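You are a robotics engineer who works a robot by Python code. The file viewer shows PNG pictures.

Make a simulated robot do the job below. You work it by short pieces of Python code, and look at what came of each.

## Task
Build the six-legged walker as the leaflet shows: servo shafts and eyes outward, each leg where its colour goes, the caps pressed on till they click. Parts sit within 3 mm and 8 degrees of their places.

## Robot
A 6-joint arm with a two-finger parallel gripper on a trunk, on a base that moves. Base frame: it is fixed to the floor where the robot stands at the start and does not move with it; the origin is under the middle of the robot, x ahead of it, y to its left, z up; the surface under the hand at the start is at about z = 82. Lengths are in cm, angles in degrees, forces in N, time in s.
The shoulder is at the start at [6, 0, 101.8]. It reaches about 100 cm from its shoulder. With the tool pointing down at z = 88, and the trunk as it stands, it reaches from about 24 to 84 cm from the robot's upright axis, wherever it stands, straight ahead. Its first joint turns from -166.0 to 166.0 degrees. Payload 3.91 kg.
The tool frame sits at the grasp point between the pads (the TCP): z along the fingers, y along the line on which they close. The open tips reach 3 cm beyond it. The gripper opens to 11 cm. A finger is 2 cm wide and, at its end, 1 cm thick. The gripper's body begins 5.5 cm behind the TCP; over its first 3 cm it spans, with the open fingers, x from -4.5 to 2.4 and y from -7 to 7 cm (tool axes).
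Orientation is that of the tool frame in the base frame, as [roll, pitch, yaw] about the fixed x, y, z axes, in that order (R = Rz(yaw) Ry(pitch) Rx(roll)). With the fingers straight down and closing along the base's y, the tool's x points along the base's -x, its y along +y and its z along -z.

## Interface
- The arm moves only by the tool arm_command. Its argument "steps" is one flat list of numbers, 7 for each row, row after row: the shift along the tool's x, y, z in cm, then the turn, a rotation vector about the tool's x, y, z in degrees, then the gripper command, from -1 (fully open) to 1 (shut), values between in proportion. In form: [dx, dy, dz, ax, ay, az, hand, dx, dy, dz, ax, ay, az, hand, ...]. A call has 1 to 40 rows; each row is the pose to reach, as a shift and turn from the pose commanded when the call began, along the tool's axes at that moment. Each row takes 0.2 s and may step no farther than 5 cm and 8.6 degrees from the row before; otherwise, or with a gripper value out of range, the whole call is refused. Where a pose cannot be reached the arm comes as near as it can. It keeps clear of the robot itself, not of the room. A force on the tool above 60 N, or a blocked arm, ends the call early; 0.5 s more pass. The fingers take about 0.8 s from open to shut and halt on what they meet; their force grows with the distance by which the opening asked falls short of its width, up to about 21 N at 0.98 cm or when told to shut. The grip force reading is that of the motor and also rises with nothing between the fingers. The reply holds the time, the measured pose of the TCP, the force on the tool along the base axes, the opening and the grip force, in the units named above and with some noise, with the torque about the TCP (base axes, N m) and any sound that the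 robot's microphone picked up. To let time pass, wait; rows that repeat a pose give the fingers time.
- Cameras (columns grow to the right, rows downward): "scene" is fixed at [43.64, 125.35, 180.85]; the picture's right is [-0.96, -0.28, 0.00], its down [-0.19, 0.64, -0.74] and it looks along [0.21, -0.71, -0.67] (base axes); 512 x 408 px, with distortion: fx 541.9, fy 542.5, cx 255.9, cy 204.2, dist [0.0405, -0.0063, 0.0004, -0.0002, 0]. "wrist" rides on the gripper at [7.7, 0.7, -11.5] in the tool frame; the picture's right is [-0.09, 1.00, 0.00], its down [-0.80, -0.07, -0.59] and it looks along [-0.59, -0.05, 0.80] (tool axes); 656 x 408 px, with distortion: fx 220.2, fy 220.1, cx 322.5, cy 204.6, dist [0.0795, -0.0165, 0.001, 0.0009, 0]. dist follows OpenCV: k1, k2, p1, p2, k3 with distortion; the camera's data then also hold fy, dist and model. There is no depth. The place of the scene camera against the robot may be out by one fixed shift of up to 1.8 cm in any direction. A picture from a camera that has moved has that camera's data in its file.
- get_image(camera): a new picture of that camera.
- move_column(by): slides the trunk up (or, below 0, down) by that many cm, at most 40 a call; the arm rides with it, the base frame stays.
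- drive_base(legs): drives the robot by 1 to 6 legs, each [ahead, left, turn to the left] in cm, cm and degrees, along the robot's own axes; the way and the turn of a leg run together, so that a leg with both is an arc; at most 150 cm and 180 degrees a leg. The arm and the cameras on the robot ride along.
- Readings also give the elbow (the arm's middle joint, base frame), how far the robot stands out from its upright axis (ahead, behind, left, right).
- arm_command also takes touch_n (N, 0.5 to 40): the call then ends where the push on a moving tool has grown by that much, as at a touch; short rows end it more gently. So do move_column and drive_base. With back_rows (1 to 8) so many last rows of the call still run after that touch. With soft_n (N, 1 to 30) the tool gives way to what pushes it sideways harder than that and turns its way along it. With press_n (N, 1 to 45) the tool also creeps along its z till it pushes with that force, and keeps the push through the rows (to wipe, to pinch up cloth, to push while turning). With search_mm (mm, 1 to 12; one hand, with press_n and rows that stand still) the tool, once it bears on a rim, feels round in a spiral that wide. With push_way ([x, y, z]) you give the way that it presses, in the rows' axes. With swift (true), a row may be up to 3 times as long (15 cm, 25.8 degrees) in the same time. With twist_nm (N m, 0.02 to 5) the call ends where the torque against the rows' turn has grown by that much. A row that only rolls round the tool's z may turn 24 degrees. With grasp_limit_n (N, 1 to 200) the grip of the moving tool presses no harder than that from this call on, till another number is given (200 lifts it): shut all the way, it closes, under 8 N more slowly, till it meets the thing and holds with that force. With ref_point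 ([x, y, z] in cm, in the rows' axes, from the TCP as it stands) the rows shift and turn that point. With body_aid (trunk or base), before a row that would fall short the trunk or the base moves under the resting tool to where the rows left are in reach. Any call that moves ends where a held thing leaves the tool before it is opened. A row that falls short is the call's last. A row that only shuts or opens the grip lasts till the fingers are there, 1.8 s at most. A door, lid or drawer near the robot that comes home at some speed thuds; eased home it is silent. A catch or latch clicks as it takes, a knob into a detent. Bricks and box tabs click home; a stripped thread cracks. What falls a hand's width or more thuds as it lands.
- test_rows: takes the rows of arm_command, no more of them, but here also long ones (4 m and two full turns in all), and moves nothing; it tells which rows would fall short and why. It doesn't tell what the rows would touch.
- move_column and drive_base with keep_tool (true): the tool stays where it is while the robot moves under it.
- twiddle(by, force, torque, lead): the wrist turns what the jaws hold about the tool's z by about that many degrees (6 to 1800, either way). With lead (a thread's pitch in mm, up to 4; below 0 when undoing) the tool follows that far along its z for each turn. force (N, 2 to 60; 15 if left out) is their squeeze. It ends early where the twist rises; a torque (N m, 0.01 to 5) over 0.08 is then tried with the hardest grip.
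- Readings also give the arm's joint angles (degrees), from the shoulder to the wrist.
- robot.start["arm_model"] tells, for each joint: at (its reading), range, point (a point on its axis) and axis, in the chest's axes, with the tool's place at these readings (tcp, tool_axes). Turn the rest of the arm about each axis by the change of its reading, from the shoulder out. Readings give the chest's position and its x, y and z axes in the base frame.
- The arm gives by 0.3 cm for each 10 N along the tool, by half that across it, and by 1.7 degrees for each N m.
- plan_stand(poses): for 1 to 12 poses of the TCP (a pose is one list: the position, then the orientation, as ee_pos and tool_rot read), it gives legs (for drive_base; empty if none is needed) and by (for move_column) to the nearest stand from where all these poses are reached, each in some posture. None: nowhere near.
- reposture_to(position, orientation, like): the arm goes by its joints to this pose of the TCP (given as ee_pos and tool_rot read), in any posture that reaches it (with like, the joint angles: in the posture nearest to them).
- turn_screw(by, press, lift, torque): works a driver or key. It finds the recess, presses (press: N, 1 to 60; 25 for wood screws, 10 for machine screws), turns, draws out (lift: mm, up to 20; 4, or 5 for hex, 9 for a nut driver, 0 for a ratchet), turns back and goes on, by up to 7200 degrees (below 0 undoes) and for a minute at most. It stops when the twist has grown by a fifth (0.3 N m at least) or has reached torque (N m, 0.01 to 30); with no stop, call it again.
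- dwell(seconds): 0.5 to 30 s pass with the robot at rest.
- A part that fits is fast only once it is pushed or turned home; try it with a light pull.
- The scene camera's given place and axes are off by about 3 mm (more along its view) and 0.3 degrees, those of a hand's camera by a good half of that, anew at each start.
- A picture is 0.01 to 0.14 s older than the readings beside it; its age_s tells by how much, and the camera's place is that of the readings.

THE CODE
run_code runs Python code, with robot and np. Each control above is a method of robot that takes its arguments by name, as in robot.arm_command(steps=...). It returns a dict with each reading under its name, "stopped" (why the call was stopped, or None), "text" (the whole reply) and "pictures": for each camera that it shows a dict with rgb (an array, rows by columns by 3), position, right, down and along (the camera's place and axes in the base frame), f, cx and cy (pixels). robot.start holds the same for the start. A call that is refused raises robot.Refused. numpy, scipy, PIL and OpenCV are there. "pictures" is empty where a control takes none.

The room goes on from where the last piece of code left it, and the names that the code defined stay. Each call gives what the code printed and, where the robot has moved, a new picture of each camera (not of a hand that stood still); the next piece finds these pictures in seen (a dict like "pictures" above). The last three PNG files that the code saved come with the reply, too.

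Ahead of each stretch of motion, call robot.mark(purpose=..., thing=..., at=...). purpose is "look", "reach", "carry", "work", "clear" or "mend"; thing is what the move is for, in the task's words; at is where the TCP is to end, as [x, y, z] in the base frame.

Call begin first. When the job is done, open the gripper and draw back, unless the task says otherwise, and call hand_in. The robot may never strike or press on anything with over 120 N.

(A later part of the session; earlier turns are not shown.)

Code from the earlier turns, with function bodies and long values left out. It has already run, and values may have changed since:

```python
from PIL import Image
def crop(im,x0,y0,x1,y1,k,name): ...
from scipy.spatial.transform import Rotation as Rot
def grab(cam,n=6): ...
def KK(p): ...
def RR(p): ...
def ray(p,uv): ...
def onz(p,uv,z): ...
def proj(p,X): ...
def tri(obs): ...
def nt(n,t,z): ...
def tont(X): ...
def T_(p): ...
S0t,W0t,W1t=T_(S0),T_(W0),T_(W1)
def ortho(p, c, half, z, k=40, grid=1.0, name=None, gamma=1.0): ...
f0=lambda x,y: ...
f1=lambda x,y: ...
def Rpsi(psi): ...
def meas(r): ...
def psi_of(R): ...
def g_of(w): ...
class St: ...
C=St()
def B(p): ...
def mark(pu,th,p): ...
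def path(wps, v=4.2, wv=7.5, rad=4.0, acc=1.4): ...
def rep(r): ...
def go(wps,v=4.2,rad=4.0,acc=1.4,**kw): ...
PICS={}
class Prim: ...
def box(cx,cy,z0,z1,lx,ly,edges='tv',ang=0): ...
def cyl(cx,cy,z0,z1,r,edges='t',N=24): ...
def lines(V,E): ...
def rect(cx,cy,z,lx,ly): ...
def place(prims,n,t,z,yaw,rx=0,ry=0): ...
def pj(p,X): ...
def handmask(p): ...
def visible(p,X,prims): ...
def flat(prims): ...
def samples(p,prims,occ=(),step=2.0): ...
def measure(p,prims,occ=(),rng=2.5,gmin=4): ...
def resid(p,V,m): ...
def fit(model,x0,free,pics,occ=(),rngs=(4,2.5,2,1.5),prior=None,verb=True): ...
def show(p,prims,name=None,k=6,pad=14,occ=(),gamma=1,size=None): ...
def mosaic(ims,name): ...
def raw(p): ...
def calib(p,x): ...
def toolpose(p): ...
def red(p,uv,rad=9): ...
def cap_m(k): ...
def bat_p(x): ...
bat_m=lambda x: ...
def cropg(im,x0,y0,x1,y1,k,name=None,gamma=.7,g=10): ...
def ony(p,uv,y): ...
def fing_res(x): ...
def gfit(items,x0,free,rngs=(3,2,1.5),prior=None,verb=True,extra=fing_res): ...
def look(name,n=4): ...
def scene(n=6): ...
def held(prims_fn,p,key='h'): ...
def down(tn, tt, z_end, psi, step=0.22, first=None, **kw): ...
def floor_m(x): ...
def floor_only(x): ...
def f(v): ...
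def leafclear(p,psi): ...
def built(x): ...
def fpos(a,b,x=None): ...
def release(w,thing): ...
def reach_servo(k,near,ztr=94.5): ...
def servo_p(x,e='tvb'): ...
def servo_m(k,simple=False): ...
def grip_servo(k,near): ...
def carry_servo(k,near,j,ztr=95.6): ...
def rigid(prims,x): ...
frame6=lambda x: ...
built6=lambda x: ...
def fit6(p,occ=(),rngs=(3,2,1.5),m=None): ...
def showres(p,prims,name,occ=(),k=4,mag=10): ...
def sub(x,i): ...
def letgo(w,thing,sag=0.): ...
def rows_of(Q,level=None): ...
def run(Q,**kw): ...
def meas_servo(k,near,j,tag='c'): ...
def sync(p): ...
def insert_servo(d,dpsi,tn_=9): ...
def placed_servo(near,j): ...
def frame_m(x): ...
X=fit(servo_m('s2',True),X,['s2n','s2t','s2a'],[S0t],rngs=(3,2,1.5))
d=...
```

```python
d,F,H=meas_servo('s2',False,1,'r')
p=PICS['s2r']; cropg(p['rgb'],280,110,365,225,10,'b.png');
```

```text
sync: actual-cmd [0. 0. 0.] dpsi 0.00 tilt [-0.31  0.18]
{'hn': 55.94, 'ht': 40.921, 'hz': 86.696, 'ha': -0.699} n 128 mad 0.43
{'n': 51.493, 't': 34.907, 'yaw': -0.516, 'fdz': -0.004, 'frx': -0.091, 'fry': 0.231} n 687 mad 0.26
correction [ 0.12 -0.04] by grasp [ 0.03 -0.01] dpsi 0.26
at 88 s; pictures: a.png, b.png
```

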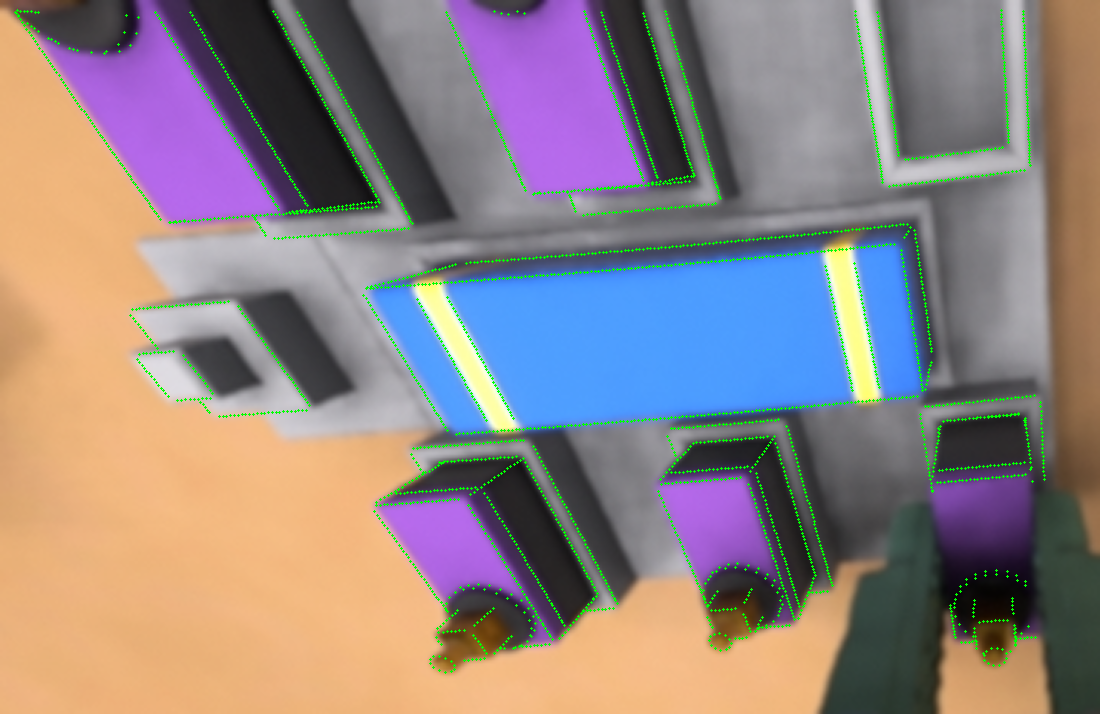

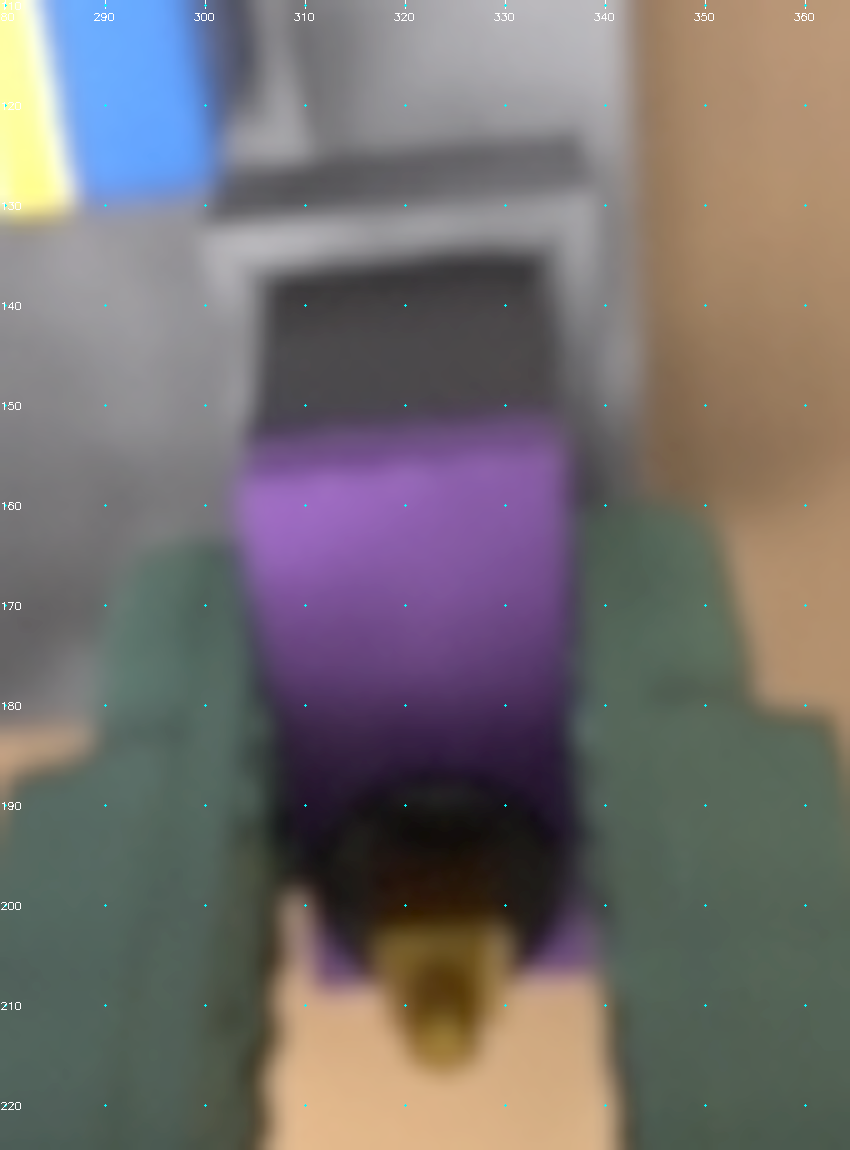

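```python
mark('mend','servo',(C.p[0]-.1,C.p[1]+.05,89.55))
tn,tt=C.p[0]-.11,C.p[1]+.05; z0=C.p[2]
r=run([[tn,tt,z,C.psi+.25,0] for z in [z0+.1,z0]+list(np.arange(z0-.2,88.9,-.22))],touch_n=10); p=look('ins'); zb=C.p[2]-C.inhand[2]; print(zb)
F=fit6(p,place(servo_p(X),*fpos(X['px'],X['py']),zb,0))
```

```text
t=90.7 tcp [56.05 40.8  89.64] psi -0.5 tilt [0.1 0.2] F [-0.49  1.32  0.8 ] Tq [ 0.02  0.01 -0.02] open 1.96 gf 20.6 stop stopped in row 10: the force on the tool changed by as much as was asked; the commanded pose now lies on the row's line, as far along as the tool got
   >> joints allow a turn about the tool's z of: [170.0, -170.0]
   >> stopped in row 10: the force on the tool changed by as much as was asked; the commanded pose now lies on the row's line, as far along as the tool got
sync: actual-cmd [ 0.09  0.14 -0.13] dpsi 0.19 tilt [0.06 0.19]
85.25593404320664
{'n': 51.506, 't': 34.999, 'yaw': -0.528, 'fdz': -0.025, 'frx': -0.151, 'fry': -0.003} n 753 mad 0.28
at 91 s; pictures: scene, wrist
```

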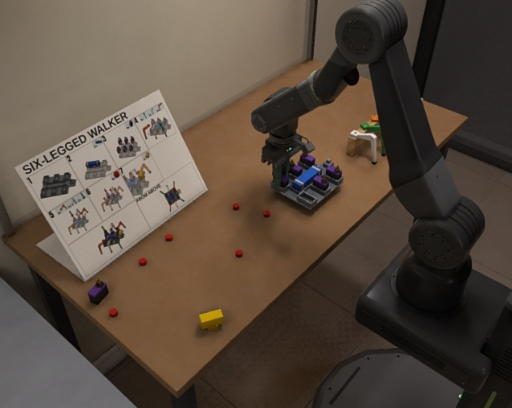

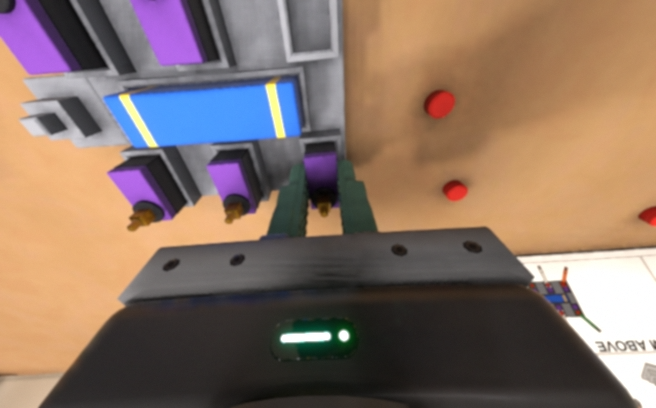

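```python
placed_servo(False,1); letgo(4.2,'servo')
ps=X['s1a']+180; Q=path([(C.p[0],C.p[1],94.5,C.psi,4.2),(X['s1n'],X['s1t'],94.5,ps,4.2),(X['s1n'],X['s1t'],90.6,ps,4.2)],rad=2.5)
cl=min(leafclear(q[:3],q[3]).min() for q in Q); tr=robot.test_rows(steps=rows_of(Q))['text']; print('leaflet clearance',cl,tr)
if cl>2.5 and 'every row' in tr: p=reach_servo('s1',True)
```

```text
t=91.5 tcp [56.09 40.77 89.61] psi -0.5 tilt [0.  0.3] F [ 0.83 -0.61 -0.6 ] Tq [0.02 0.01 0.01] open 4.26 gf 0.1 stop None
   >> mean force: [0.31, 0.5, 0.5]
   >> joints allow a turn about the tool's z of: [170.0, -170.0]
leaflet clearance 4.7592981528438845 every row is in reach
t=96.5 tcp [64.49 95.44 90.82] psi 104.1 tilt [ 0.02 -0.1 ] F [ 0.65 -0.47 -0.1 ] Tq [-0.02  0.    0.01] open 4.26 gf 0.1 stop None
   >> joints allow a turn about the tool's z of: [230.0, -110.0]
sync: actual-cmd [ 0.36 -0.03  0.04] dpsi -0.01 tilt [ 0.14 -0.15]
{'s1n': 64.546, 's1t': 95.629, 's1a': -76.227} n 148 mad 0.21
moved vs estimate [0.2, 0.15, -0.41]
at 97 s; pictures: scene, wrist, a.png
```

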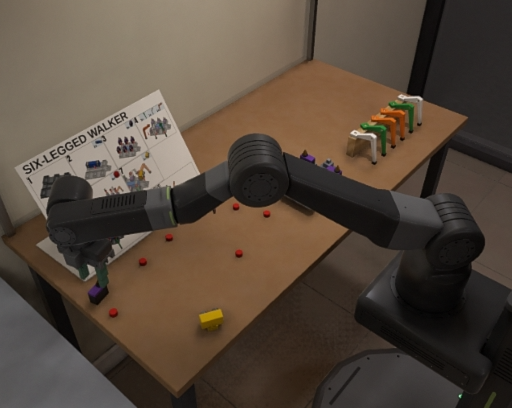

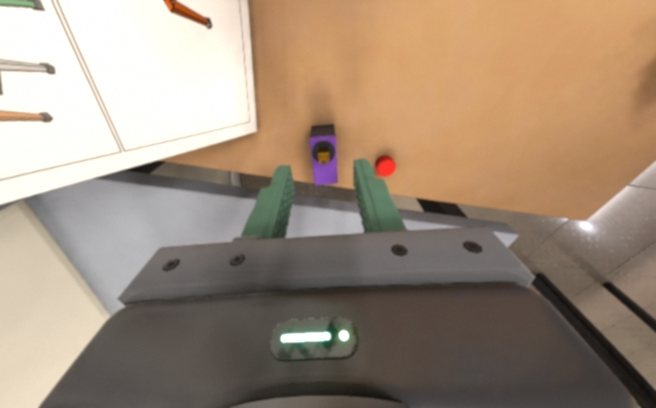

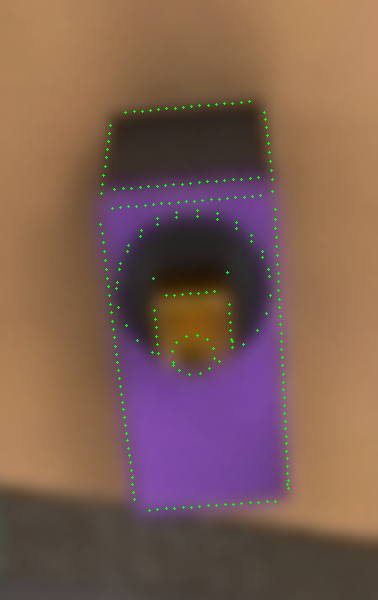

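```python
Q=path([(C.p[0],C.p[1],95.6,C.psi,0),(47,41,95.6,0,0)],rad=2.5); print('leaflet clearance',min(leafclear(q[:3],q[3]).min() for q in Q))
if grip_servo('s1',True): d,F,H=carry_servo('s1',True,1)
```

```text
leaflet clearance 4.799265967155579
t=98.6 tcp [64.31 95.54 86.99] psi 103.7 tilt [-0.12  0.07] F [ 0.52 -0.42  0.5 ] Tq [-0.02 -0.01  0.03] open 1.92 gf 21.0 stop None
   >> joints allow a turn about the tool's z of: [220.0, -110.0]
sync: actual-cmd [-0.17 -0.07  0.18] dpsi -0.14 tilt [-0.04  0.02]
{'s1n': 64.383, 's1t': 95.646, 's1a': -77.266} n 121 mad 0.38
in hand [-0.08 -0.03  4.53]
t=103.1 tcp [46.8  41.11 91.54] psi -0.7 tilt [0.1 0.1] F [ 0.55  0.25 -0.1 ] Tq [ 0.03 -0.02  0.  ] open 1.92 gf 21.0 stop None
   >> joints allow a turn about the tool's z of: [170.0, -170.0]
sync: actual-cmd [-0.13 -0.06 -0.29] dpsi -0.23 tilt [0.02 0.13]
{'hn': 46.693, 'ht': 41.039, 'hz': 87.111, 'ha': 178.776} n 140 mad 0.32
{'n': 51.416, 't': 34.939, 'yaw': -0.55, 'fdz': -0.072, 'frx': -0.125, 'fry': 0.332} n 294 mad 0.20
correction [ 0.27 -0.04] by grasp [ 0.11 -0.01] dpsi 0.26
at 103 s; pictures: scene, wrist, a.png
```

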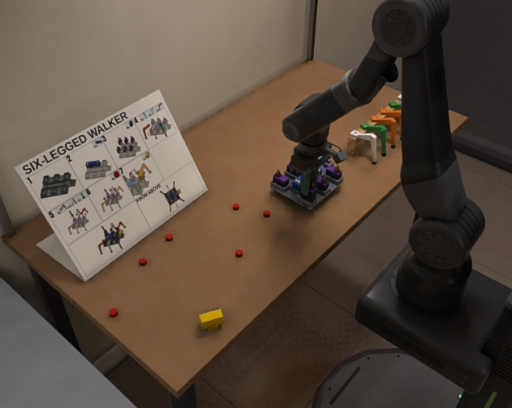

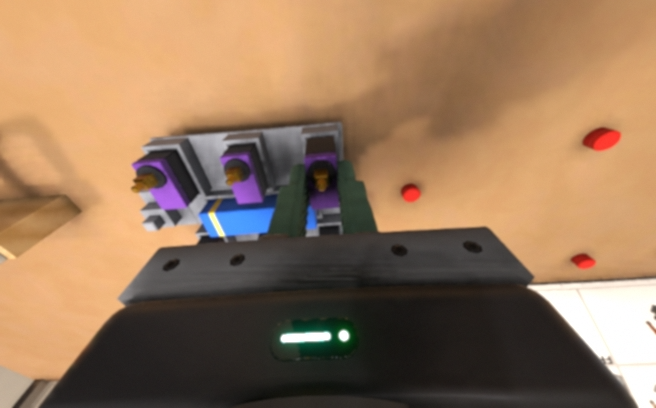

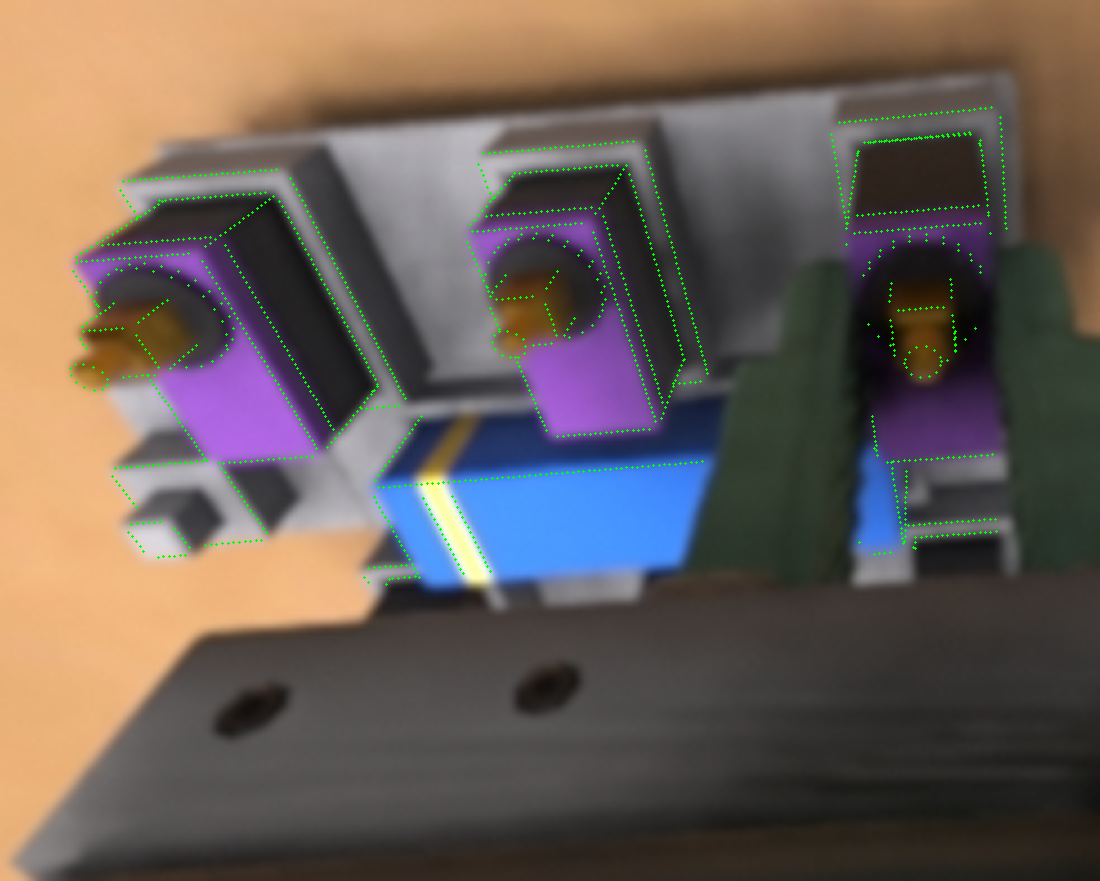

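```python
C.inhand[2]=4.42
ok=insert_servo((.18,-.01),.3)
if ok: placed_servo(True,1)
a=cropg(PICS['s4c']['rgb'],0,105,200,275,6,gamma=1.3); Image.fromarray(a).save('a.png')
cropg(W1t['rgb'],0,50,260,165,5,'b.png',gamma=1.2); cropg(S0t['rgb'],340,85,430,170,12,'c.png');
```

```text
t=105.8 tcp [46.97 41.07 89.78] psi -0.3 tilt [0.1 0.2] F [ 0.07 -0.41  0.6 ] Tq [0.02 0.03 0.02] open 1.92 gf 21.4 stop stopped in row 10: the force on the tool changed by as much as was asked; the commanded pose now lies on the row's line, as far along as the tool got
   >> joints allow a turn about the tool's z of: [170.0, -170.0]
   >> stopped in row 10: the force on the tool changed by as much as was asked; the commanded pose now lies on the row's line, as far along as the tool got
sync: actual-cmd [-0.02 -0.03 -0.15] dpsi 0.22 tilt [-0.07  0.19]
servo bottom at 85.21
at 106 s; pictures: scene, wrist, a.png, b.png, c.png
```

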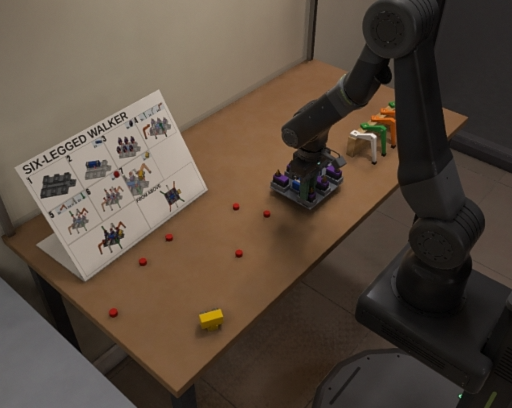

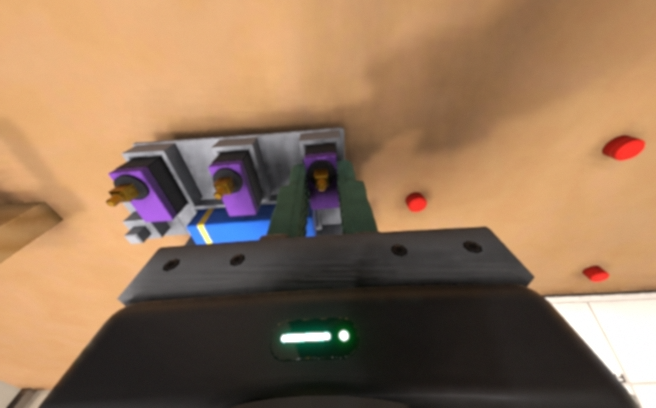

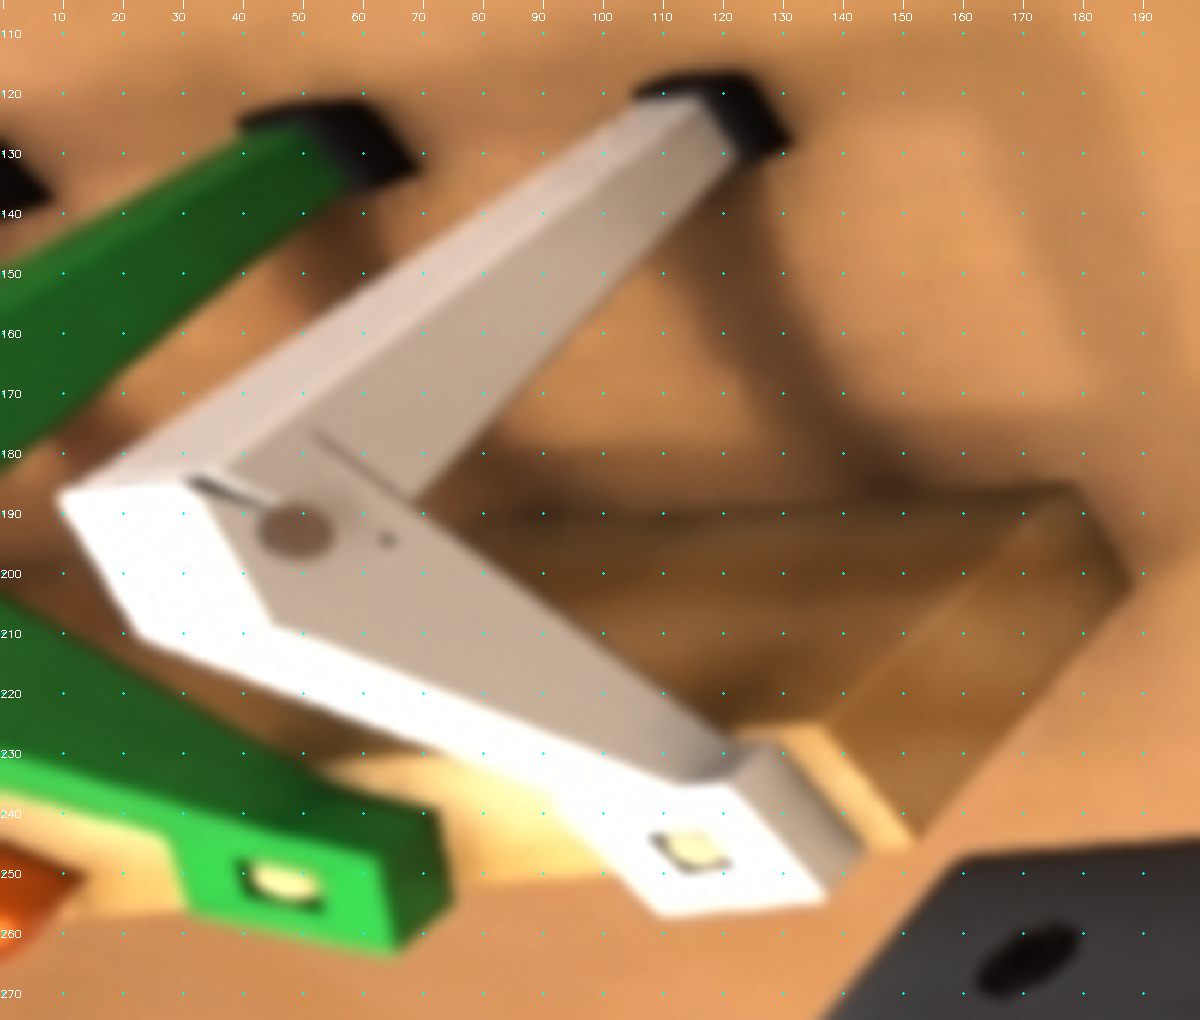

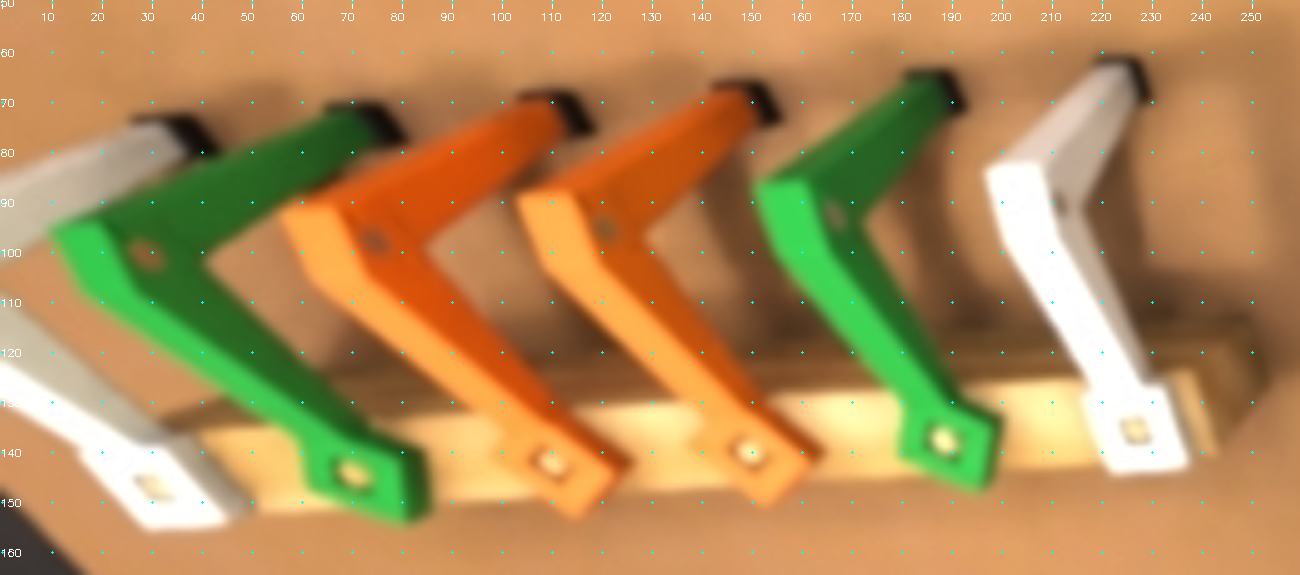

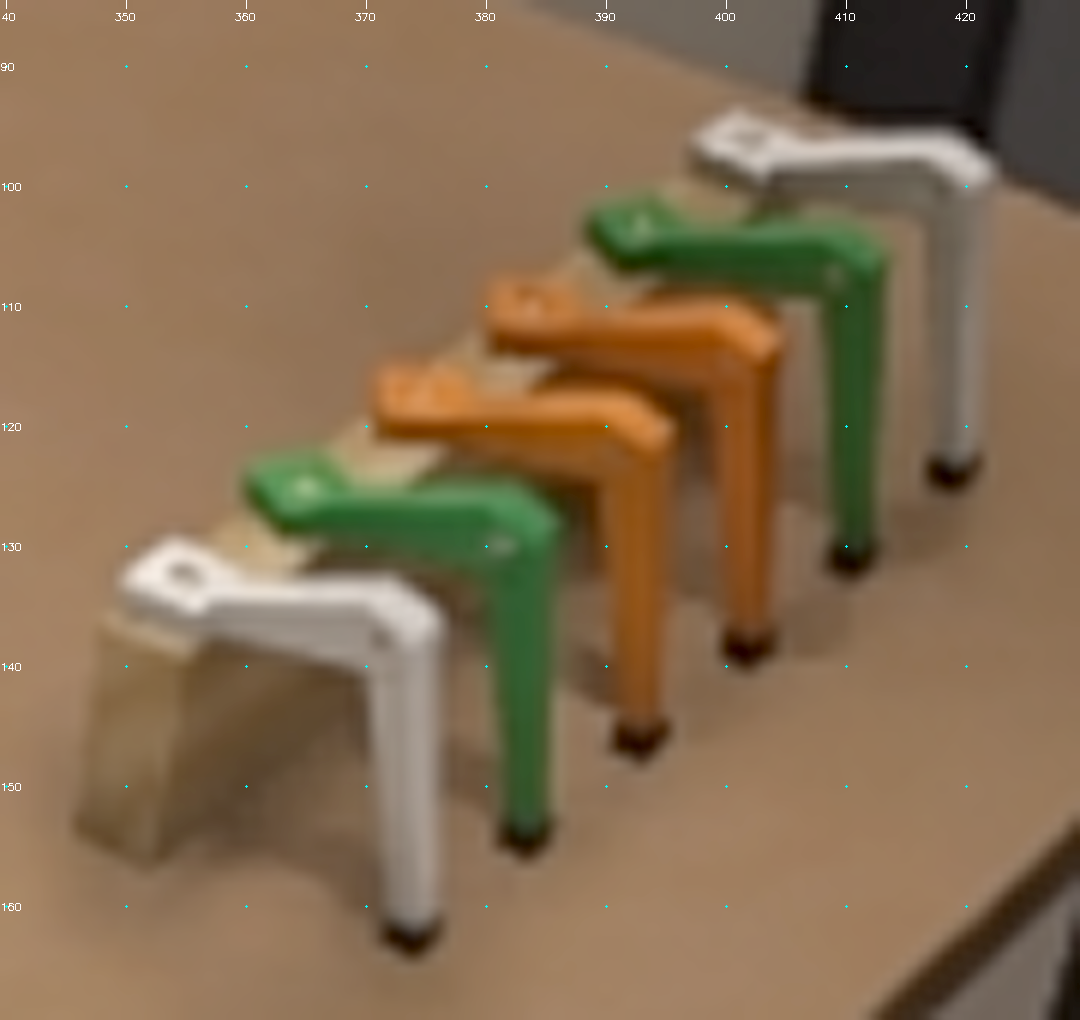

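```python
a=PICS['s4c']
for q in (a,W1t,W0t): calib(q,X)
for nme,u,v in[('hubFL',(109.5,257),(222,144.5)),('hubFR',(137.5,254.5),(237.5,143)),('hubNR',(122,235),(231.5,126.5)),('hubNL',(91,237),(216,128.5)),('kneeOL',(9,186.5),(196.5,83)),('kneeOR',(31,185),(207.5,82)),('kneeIL',(22.5,210.5),(200,97)),('kneeIR',(45,208.5),(211,96)),('under',(68.5,188),(216,92)),('footb',(132,128.5),(229.5,69.5)),('footb2',(125,116.5),(227.5,61)),('peg',(116,246),(226.5,135.5)),('rack',(136,225),(239,123.5)),('rackb',(178,185),(249.5,114))]:
    print(nme,tri([(a,u),(W1t,v)]))
tR=tri([(a,(31,185)),(W1t,(207.5,82))])[0][1]
print(ony(a,[(31,185),(45,208.5),(112,235),(121,228),(68.5,188),(52,176),(116,121),(122,132),(49,193)],tR))
```

```text
hubFL (array([52.33, 10.87, 90.09]), [array([1.2, 0.6]), array([-0.6, -0.5])])
hubFR (array([52.31, 13.15, 90.08]), [array([0.8, 0.3]), array([-0.3, -0.3])])
hubNR (array([50.08, 13.1 , 89.96]), [array([-0.4, -0.2]), array([0.2, 0.2])])
hubNL (array([50.09, 10.86, 89.98]), [array([1.3, 0.7]), array([-0.5, -0.5])])
kneeOL (array([44.53, 11.48, 91.55]), [array([0.7, 0.4]), array([-0.2, -0.3])])
kneeOR (array([44.52, 12.81, 91.6 ]), [array([0.4, 0.2]), array([-0.1, -0.2])])
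kneeIL (array([45.92, 11.47, 91.99]), [array([0.3, 0.2]), array([-0.1, -0.1])])
kneeIR (array([45.91, 12.79, 91.98]), [array([0.1, 0.1]), array([-0., -0.])])
under (array([45.71, 12.67, 90.09]), [array([1.7, 1.1]), array([-0.6, -0.8])])
footb (array([44.09, 12.47, 82.5 ]), [array([0.4, 0.4]), array([-0.2, -0.3])])
footb2 (array([43.07, 12.58, 82.56]), [array([0.5, 0.5]), array([-0.2, -0.3])])
peg (array([51.2 , 11.96, 89.97]), [array([0.2, 0.1]), array([-0.1, -0.1])])
rack (array([49.87, 13.91, 89.22]), [array([1. , 0.6]), array([-0.5, -0.5])])
rackb (array([50.27, 13.4 , 82.29]), [array([1.2, 0.9]), array([-0.6, -0.7])])
[[44.5  12.81 91.6 ]
 [45.9  12.81 91.99]
 [49.77 12.81 90.27]
 [49.83 12.81 89.41]
 [45.56 12.81 90.22]
 [44.55 12.81 90.45]
 [43.06 12.81 83.93]
 [43.9  12.81 84.05]
 [45.28 12.81 91.24]]
at 106 s; pictures: none, as the robot has not moved
```

```python
def prism(prof,edges=None):
    n=len(prof); V=[[r,s*w/2,z] for s in(-1,1) for r,z,w in prof]
    E=[(o+i,o+(i+1)%n) for o in(0,n) for i in range(n) if edges is None or i in edges]+[(i,i+n) for i in range(n) if edges is None or (i in edges and (i-1)%n in edges)]
    return Prim(V,E)
X.update(LH=2.25,LT=.82,Lh=.88,fwid=1.3,f0z=.82,f1r=5.3,f1z=2.8,f2r=6.7,f2z=2.4,f3r=5.6,f3z=1.0,t1r=8.1,t1z=-5.3,t0r=7.3,twid=.8,ftr=7.65,ftl=1.15,ftw=1.05,ftz=-6.6,zrack=89.2,angG=-35,angO=35,angW=0,f0w=1.3)
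def leg_p(x,col):
    a=x['ang'+col]; w=x['fwid']
    hole=lines(box(0,0,0,x['LT'],x['Lh'],x['Lh'],ang=a).V[4:],[(i,(i+1)%4) for i in range(4)])
    return [box(0,0,0,x['LT'],x['LH'],x['LH'],'tvb',ang=a),hole,
      prism([(1.1,x['f0z'],x['f0w']),(x['f1r'],x['f1z'],w),(x['f2r'],x['f2z'],w),(x['f3r'],x['f3z'],w),(1.1,0.02,x['f0w'])],[0,1,3]),
      prism([(x['f2r'],x['f2z'],w),(x['t1r'],x['t1z'],x['twid']),(x['t0r'],x['t1z'],x['twid']),(x['f3r'],x['f3z'],w)],[0,2]),
      box(x['ftr'],0,x['ftz'],x['t1z'],x['ftl'],x['ftw'],'vb')]
LEGS=dict(L1='W',L2='G',L3='O',L4='O',L5='G',L6='W')
for i,k in enumerate(LEGS): X[k+'n'],X[k+'t'],X[k+'a']=51.2-.03*i,11.98-5.5*i,179.4
leg_m=lambda k:(lambda x:place(leg_p(x,LEGS[k]),x[k+'n'],x[k+'t'],x['zrack'],x[k+'a']))
for k,u,v in zip(LEGS,[(226.5,135.5),(188.3,137.5),(149.6,139.8),(110,142),(70,144),(30,146.5)],[(160+x/4-.4,y/4-.4) for x,y in[(933,580),(798,531),(655,479),(500,418),(329,351),(139,273)]]):
    P=tri([(W1t,u),(W0t,v)]);print(k,P); X[k+'n'],X[k+'t']=P[0][:2]
lp=[W0t,W1t,a,PICS['s6c']]
for q in lp: calib(q,X); q['mask']=np.zeros_like(handmask(q)); q['mask'][225:]=handmask(q)[225:]
its=[(leg_m(k),lp,(lambda x,k=k:sum([leg_m(j)(x) for j in LEGS if j!=k],[]))) for k in LEGS]
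ld=['LH','LT','fwid','f0w','f0z','f1r','f1z','f2r','f2z','f3r','f3z','t1r','t0r','twid','ftr','ftl','ftw','ftz','zrack']
X=gfit(its,X,[k+s for k in LEGS for s in'nta']+['angG','angO'],rngs=(3,2),prior=dict(angG=10,angO=10))
X=gfit(its,X,[k+s for k in LEGS for s in'nta']+['angG','angO']+ld,rngs=(2.5,1.5),prior={k:.3 for k in ld})
allL=lambda x:sum([leg_m(j)(x) for j in LEGS],[])
show(W0t,allL(X),'a.png',size=1300);show(a,leg_m('L1')(X)+leg_m('L2')(X),'b.png',size=1000);show(W1t,allL(X),'c.png',size=1300);
```

```text
L1 (array([51.23, 11.94, 89.9 ]), [array([-0., -0.]), array([-0.,  0.])])
L2 (array([51.18,  6.53, 89.86]), [array([0.1, 0.2]), array([ 0.1, -0.2])])
L3 (array([51.15,  1.13, 89.89]), [array([0.1, 0.3]), array([ 0.1, -0.4])])
L4 (array([51.07, -4.31, 89.9 ]), [array([0.1, 0.2]), array([ 0.1, -0.3])])
L5 (array([51.  , -9.75, 89.91]), [array([0.3, 0.4]), array([ 0.1, -0.5])])
L6 (array([ 50.91, -15.14,  89.98]), [array([0.2, 0.3]), array([ 0. , -0.4])])
{'L1n': 51.28, 'L1t': 11.92, 'L1a': 178.51, 'L2n': 51.22, 'L2t': 6.52, 'L2a': 178.72, 'L3n': 51.19, 'L3t': 1.15, 'L3a': 179.21, 'L4n': 51.12, 'L4t': -4.3, 'L4a': 179.04, 'L5n': 51.04, 'L5t': -9.7, 'L5a': 179.1, 'L6n': 51.0, 'L6t': -15.16, 'L6a': 178.8, 'angG': -31.56, 'angO': 33.53} n 2783 mad 0.42
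{'L1n': 51.19, 'L1t': 11.96, 'L1a': 179.9, 'L2n': 51.11, 'L2t': 6.55, 'L2a': 179.53, 'L3n': 51.13, 'L3t': 1.17, 'L3a': 179.73, 'L4n': 51.06, 'L4t': -4.29, 'L4a': 179.56, 'L5n': 51.0, 'L5t': -9.67, 'L5a': 179.83, 'L6n': 50.95, 'L6t': -15.13, 'L6a': 179.6, 'angG': -33.36, 'angO': 33.06, 'LH': 2.3, 'LT': 0.87, 'fwid': 1.32, 'f0w': 1.28, 'f0z': 0.91, 'f1r': 5.2, 'f1z': 2.67, 'f2r': 6.57, 'f2z': 2.27, 'f3r': 5.52, 'f3z': 0.97, 't1r': 7.9, 't0r': 7.13, 'twid': 0.9, 'ftr': 7.64, 'ftl': 1.08, 'ftw': 1.23, 'ftz': -6.52, 'zrack': 89.2} n 2718 mad 0.30
at 106 s; pictures: a.png, b.png, c.png
```

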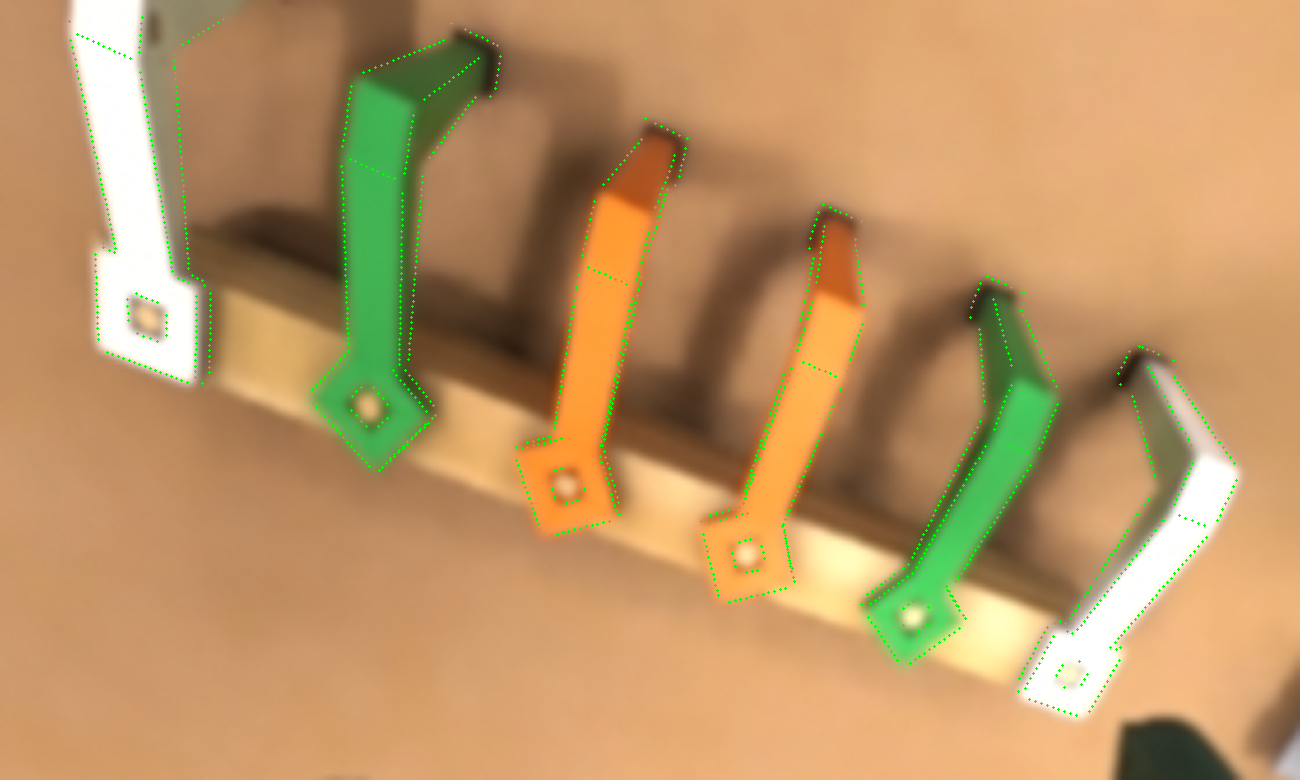

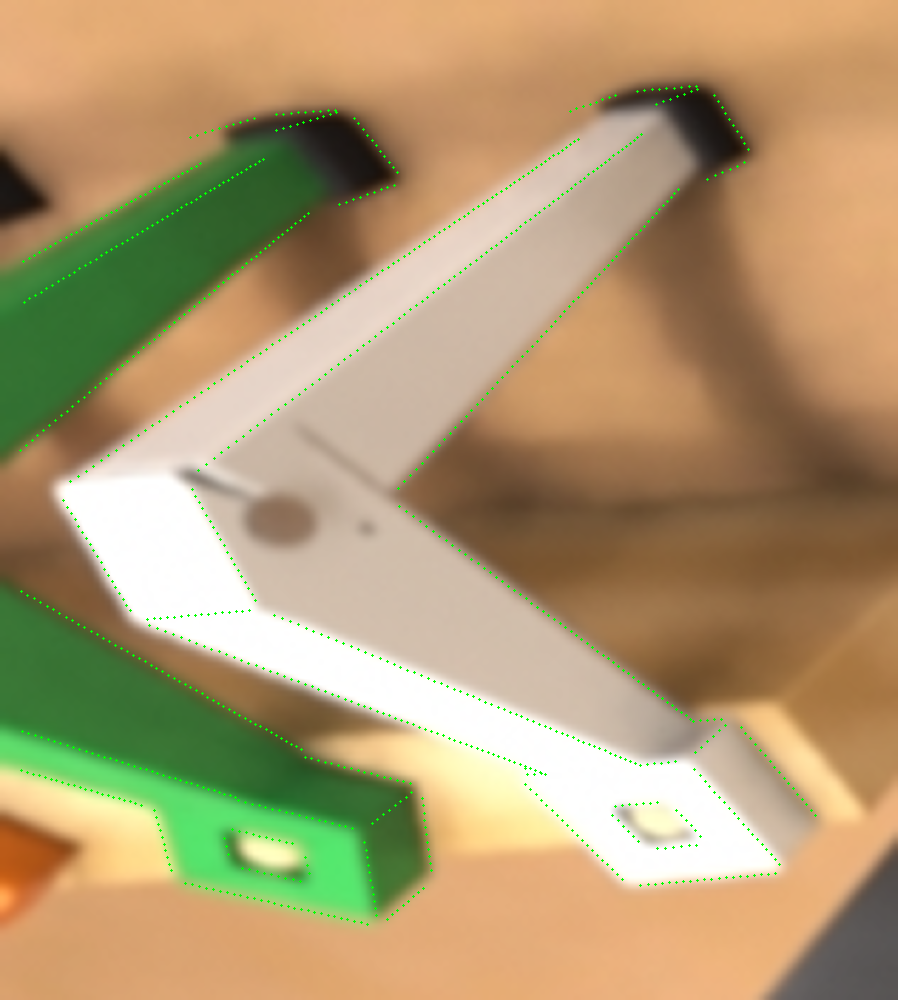

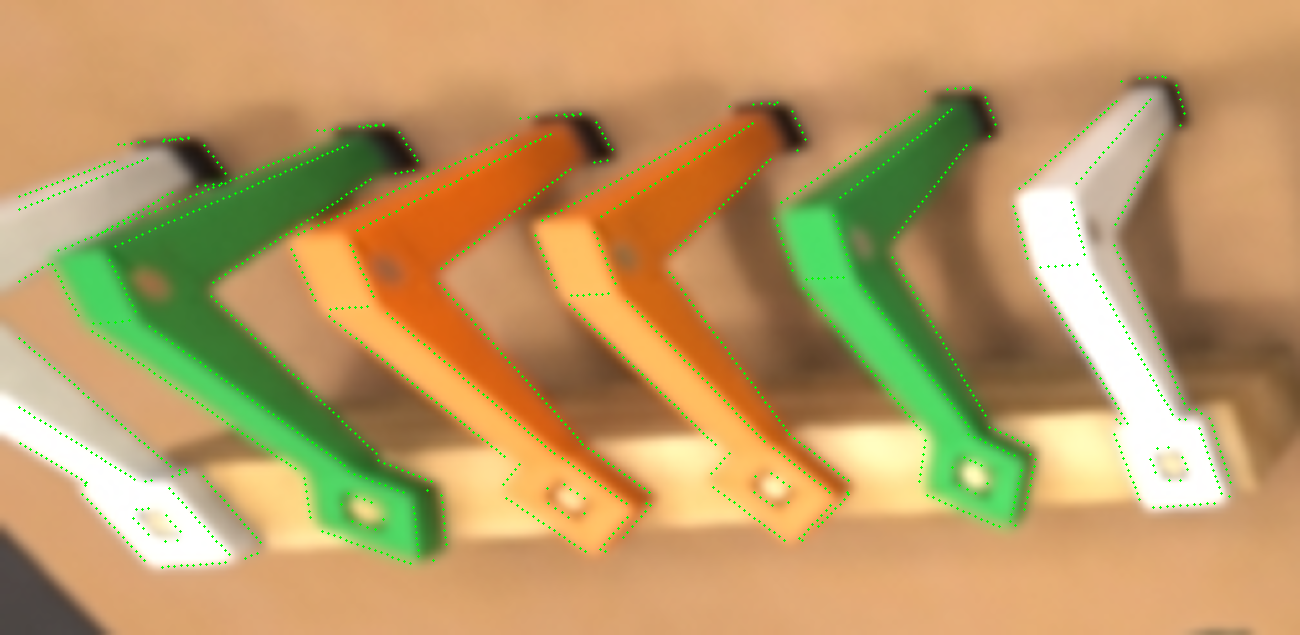

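```python
X.update(angG=-33.2,angO=33.2)
RG=3.2; LZ=91.65
def leg_tcp(k):
    a=np.radians(X[k+'a']); return np.array([X[k+'n']+RG*np.cos(a),X[k+'t']+RG*np.sin(a)])
ONRACK=list(LEGS)
def reach_leg(k,hubside,ztr=96.0,via=()):
    ps=X[k+'a']-(360 if hubside else 180); q=leg_tcp(k); mark('reach','leg',(*q,LZ))
    Q=path([(C.p[0],C.p[1],ztr,C.psi,C.w),*via,(*q,ztr,ps,3.6),(*q,94.3,ps,3.6)],rad=2.5)
    run_long(Q)
    p=look(k+'h'); oc=sum([leg_m(j)(X) for j in ONRACK if j!=k],[])
    Y=fit(leg_m(k),X,[k+'n',k+'t',k+'a','zrack'],[p],occ=oc,rngs=(5,3,2,1.5),prior=dict(zrack=.04))
    print('moved vs estimate',[round(Y[k+s]-X[k+s],2) for s in'nta']); X.update({k+s:Y[k+s] for s in'nta'})
    show(p,leg_m(k)(Y),'a.png',size=800); return p
def run_long(Q,**kw):
    assert len(Q)<=40,len(Q)
    return run(Q,**kw)
letgo(4.2,'servo'); p=reach_leg('L1',False)
```

```text
t=107.3 tcp [47.11 41.13 89.83] psi -0.3 tilt [0.  0.2] F [-0.12  0.27  0.4 ] Tq [ 0.   -0.01 -0.01] open 4.26 gf 0.2 stop None
   >> mean force: [-0.23, -0.21, 0.16]
   >> joints allow a turn about the tool's z of: [170.0, -170.0]
t=110.8 tcp [48.01 12.02 94.32] psi -0.3 tilt [ 0.1 -0. ] F [-0.6 -0.6 -0.5] Tq [ 0.05 -0.02 -0.03] open 3.68 gf 0.1 stop None
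   >> joints allow a turn about the tool's z of: [200.0, -140.0]
sync: actual-cmd [-0.04  0.14 -0.06] dpsi -0.09 tilt [-0.01 -0.02]
{'L1n': 51.588, 'L1t': 12.009, 'L1a': 179.548, 'zrack': 88.744} n 192 mad 0.13
moved vs estimate [0.39, 0.05, -0.36]
at 111 s; pictures: scene, wrist, a.png
```

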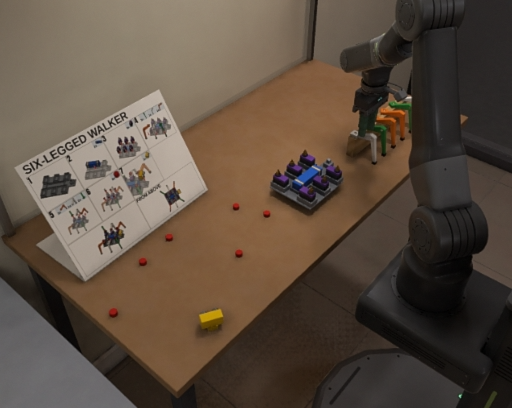

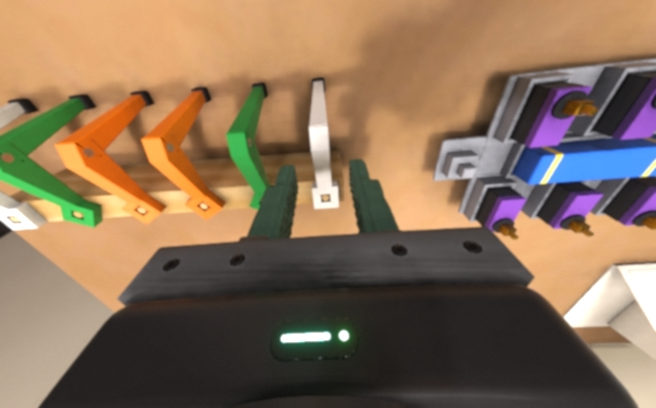

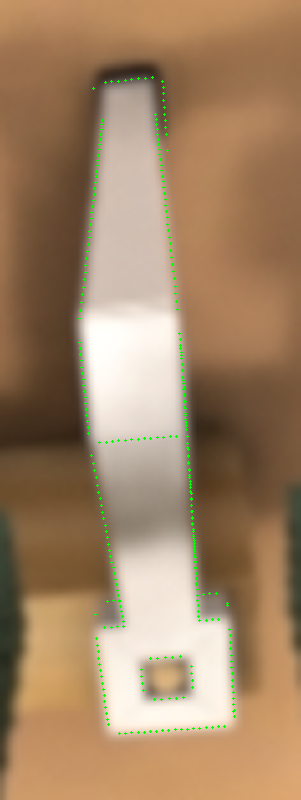

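```python
pL=PICS['L1h']; X['L1n']=51.25
lp=[W0t,W1t,a,pL]
its=[(leg_m(k),lp,(lambda x,k=k:sum([leg_m(j)(x) for j in LEGS if j!=k],[]))) for k in LEGS]
X['LH']=2.2;X['ftw']=1.1
X=gfit(its,X,[k+s for k in LEGS for s in'nta']+['angG','angO','Lh']+ld,rngs=(2.5,2,1.5),prior={k:.3 for k in ld+['Lh']})
show(pL,allL(X),'a.png',size=1400);
oc=sum([leg_m(j)(X) for j in ONRACK if j!='L1'],[])
Y=fit(leg_m('L1'),X,['L1n','L1t','L1a'],[pL],occ=oc); Y=fit(leg_m('L1'),X,['L1n','L1t','L1a','zrack'],[pL],occ=oc)
F=fit6(pL)
```

```text
{'L1n': 51.13, 'L1t': 12.01, 'L1a': 179.76, 'L2n': 51.09, 'L2t': 6.55, 'L2a': 179.13, 'L3n': 51.17, 'L3t': 1.18, 'L3a': 179.27, 'L4n': 51.13, 'L4t': -4.25, 'L4a': 179.26, 'L5n': 51.07, 'L5t': -9.64, 'L5a': 179.5, 'L6n': 51.01, 'L6t': -15.12, 'L6a': 179.38, 'angG': -32.75, 'angO': 33.86, 'Lh': 0.75, 'LH': 2.29, 'LT': 0.85, 'fwid': 1.32, 'f0w': 1.27, 'f0z': 0.91, 'f1r': 5.18, 'f1z': 2.71, 'f2r': 6.52, 'f2z': 2.32, 'f3r': 5.5, 'f3z': 0.99, 't1r': 7.89, 't0r': 7.14, 'twid': 0.94, 'ftr': 7.63, 'ftl': 1.1, 'ftw': 1.09, 'ftz': -6.55, 'zrack': 89.18} n 3704 mad 0.34
{'L1n': 51.314, 'L1t': 12.022, 'L1a': 179.469} n 193 mad 0.33
{'L1n': 51.582, 'L1t': 12.015, 'L1a': 179.627, 'zrack': 88.753} n 190 mad 0.15
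{'n': 51.569, 't': 35.102, 'yaw': -0.508, 'fdz': -0.042, 'frx': 0.075, 'fry': 0.276} n 395 mad 0.17
at 111 s; pictures: a.png
```

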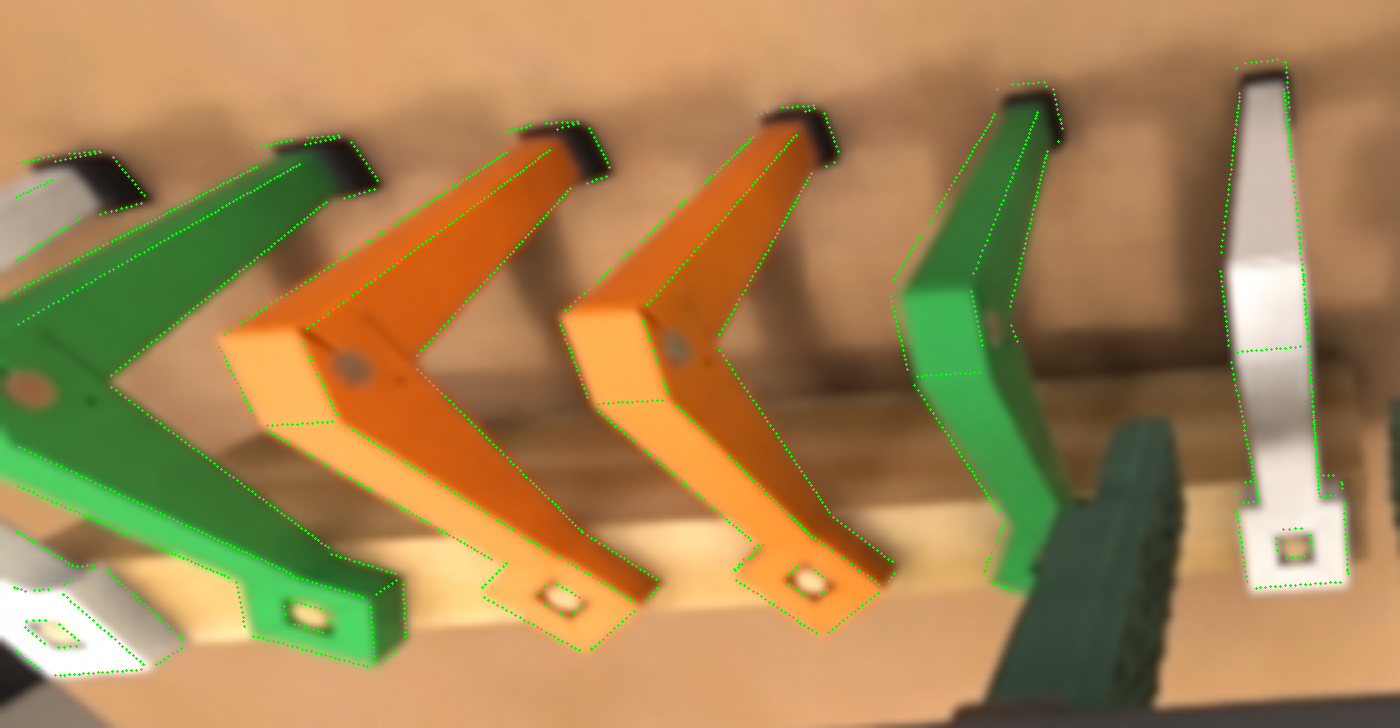

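```python
_calib=calib
def calib(p,x):
    _calib(p,x); i=p.get('id')
    if i and i+'x' in x:
        p['position']=p['position']+[x[i+'x'],x[i+'y'],x[i+'z']]; R=Rot.from_rotvec(np.radians([x[i+'a'],x[i+'b'],x[i+'c']])).as_matrix()@p['R']; p['R']=R;p['right'],p['down'],p['along']=R
def jfit(its,X,free,prior,rngs=(2.5,2,1.5),sp=.02,sa=.03):
    Y=dict(X); ps={id(p):p for it in its for p in it[1]}; ex=[];pr=dict(prior)
    for j,p in enumerate(ps.values()):
        p['id']='P%d'%j
        for s in'xyzabc': Y[p['id']+s]=0;ex.append(p['id']+s);pr[p['id']+s]=sp if s in'xyz' else sa
    Y=gfit(its,Y,free+ex,rngs=rngs,prior=pr,verb=False); print({k:round(Y[k],2) for k in free}); print(np.array([Y[k] for k in ex]).reshape(-1,6))
    return Y
Y=jfit(its,{**X,'Lh':.88},[k+s for k in LEGS for s in'nta']+['angG','angO']+ld,{k:.3 for k in ld},sp=.04,sa=.05)
show(pL,allL(Y),'a.png',size=1400);
```

```text
{'L1n': 51.23, 'L1t': 11.99, 'L1a': 179.44, 'L2n': 51.2, 'L2t': 6.59, 'L2a': 179.56, 'L3n': 51.13, 'L3t': 1.16, 'L3a': 179.54, 'L4n': 51.07, 'L4t': -4.27, 'L4a': 179.49, 'L5n': 51.01, 'L5t': -9.68, 'L5a': 179.4, 'L6n': 50.96, 'L6t': -15.11, 'L6a': 179.48, 'angG': -32.85, 'angO': 31.99, 'LH': 2.28, 'LT': 0.86, 'fwid': 1.3, 'f0w': 1.26, 'f0z': 0.91, 'f1r': 5.14, 'f1z': 2.71, 'f2r': 6.53, 'f2z': 2.34, 'f3r': 5.5, 'f3z': 0.99, 't1r': 7.9, 't0r': 7.12, 'twid': 0.83, 'ftr': 7.64, 'ftl': 1.11, 'ftw': 1.07, 'ftz': -6.58, 'zrack': 89.16}
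[[-0.01  0.02  0.01  0.   -0.02 -0.02]
 [ 0.01 -0.01 -0.01  0.   -0.01  0.01]
 [ 0.08  0.03 -0.02  0.01 -0.05  0.02]
 [-0.07 -0.04  0.02 -0.01 -0.01 -0.04]]
at 111 s; pictures: a.png
```

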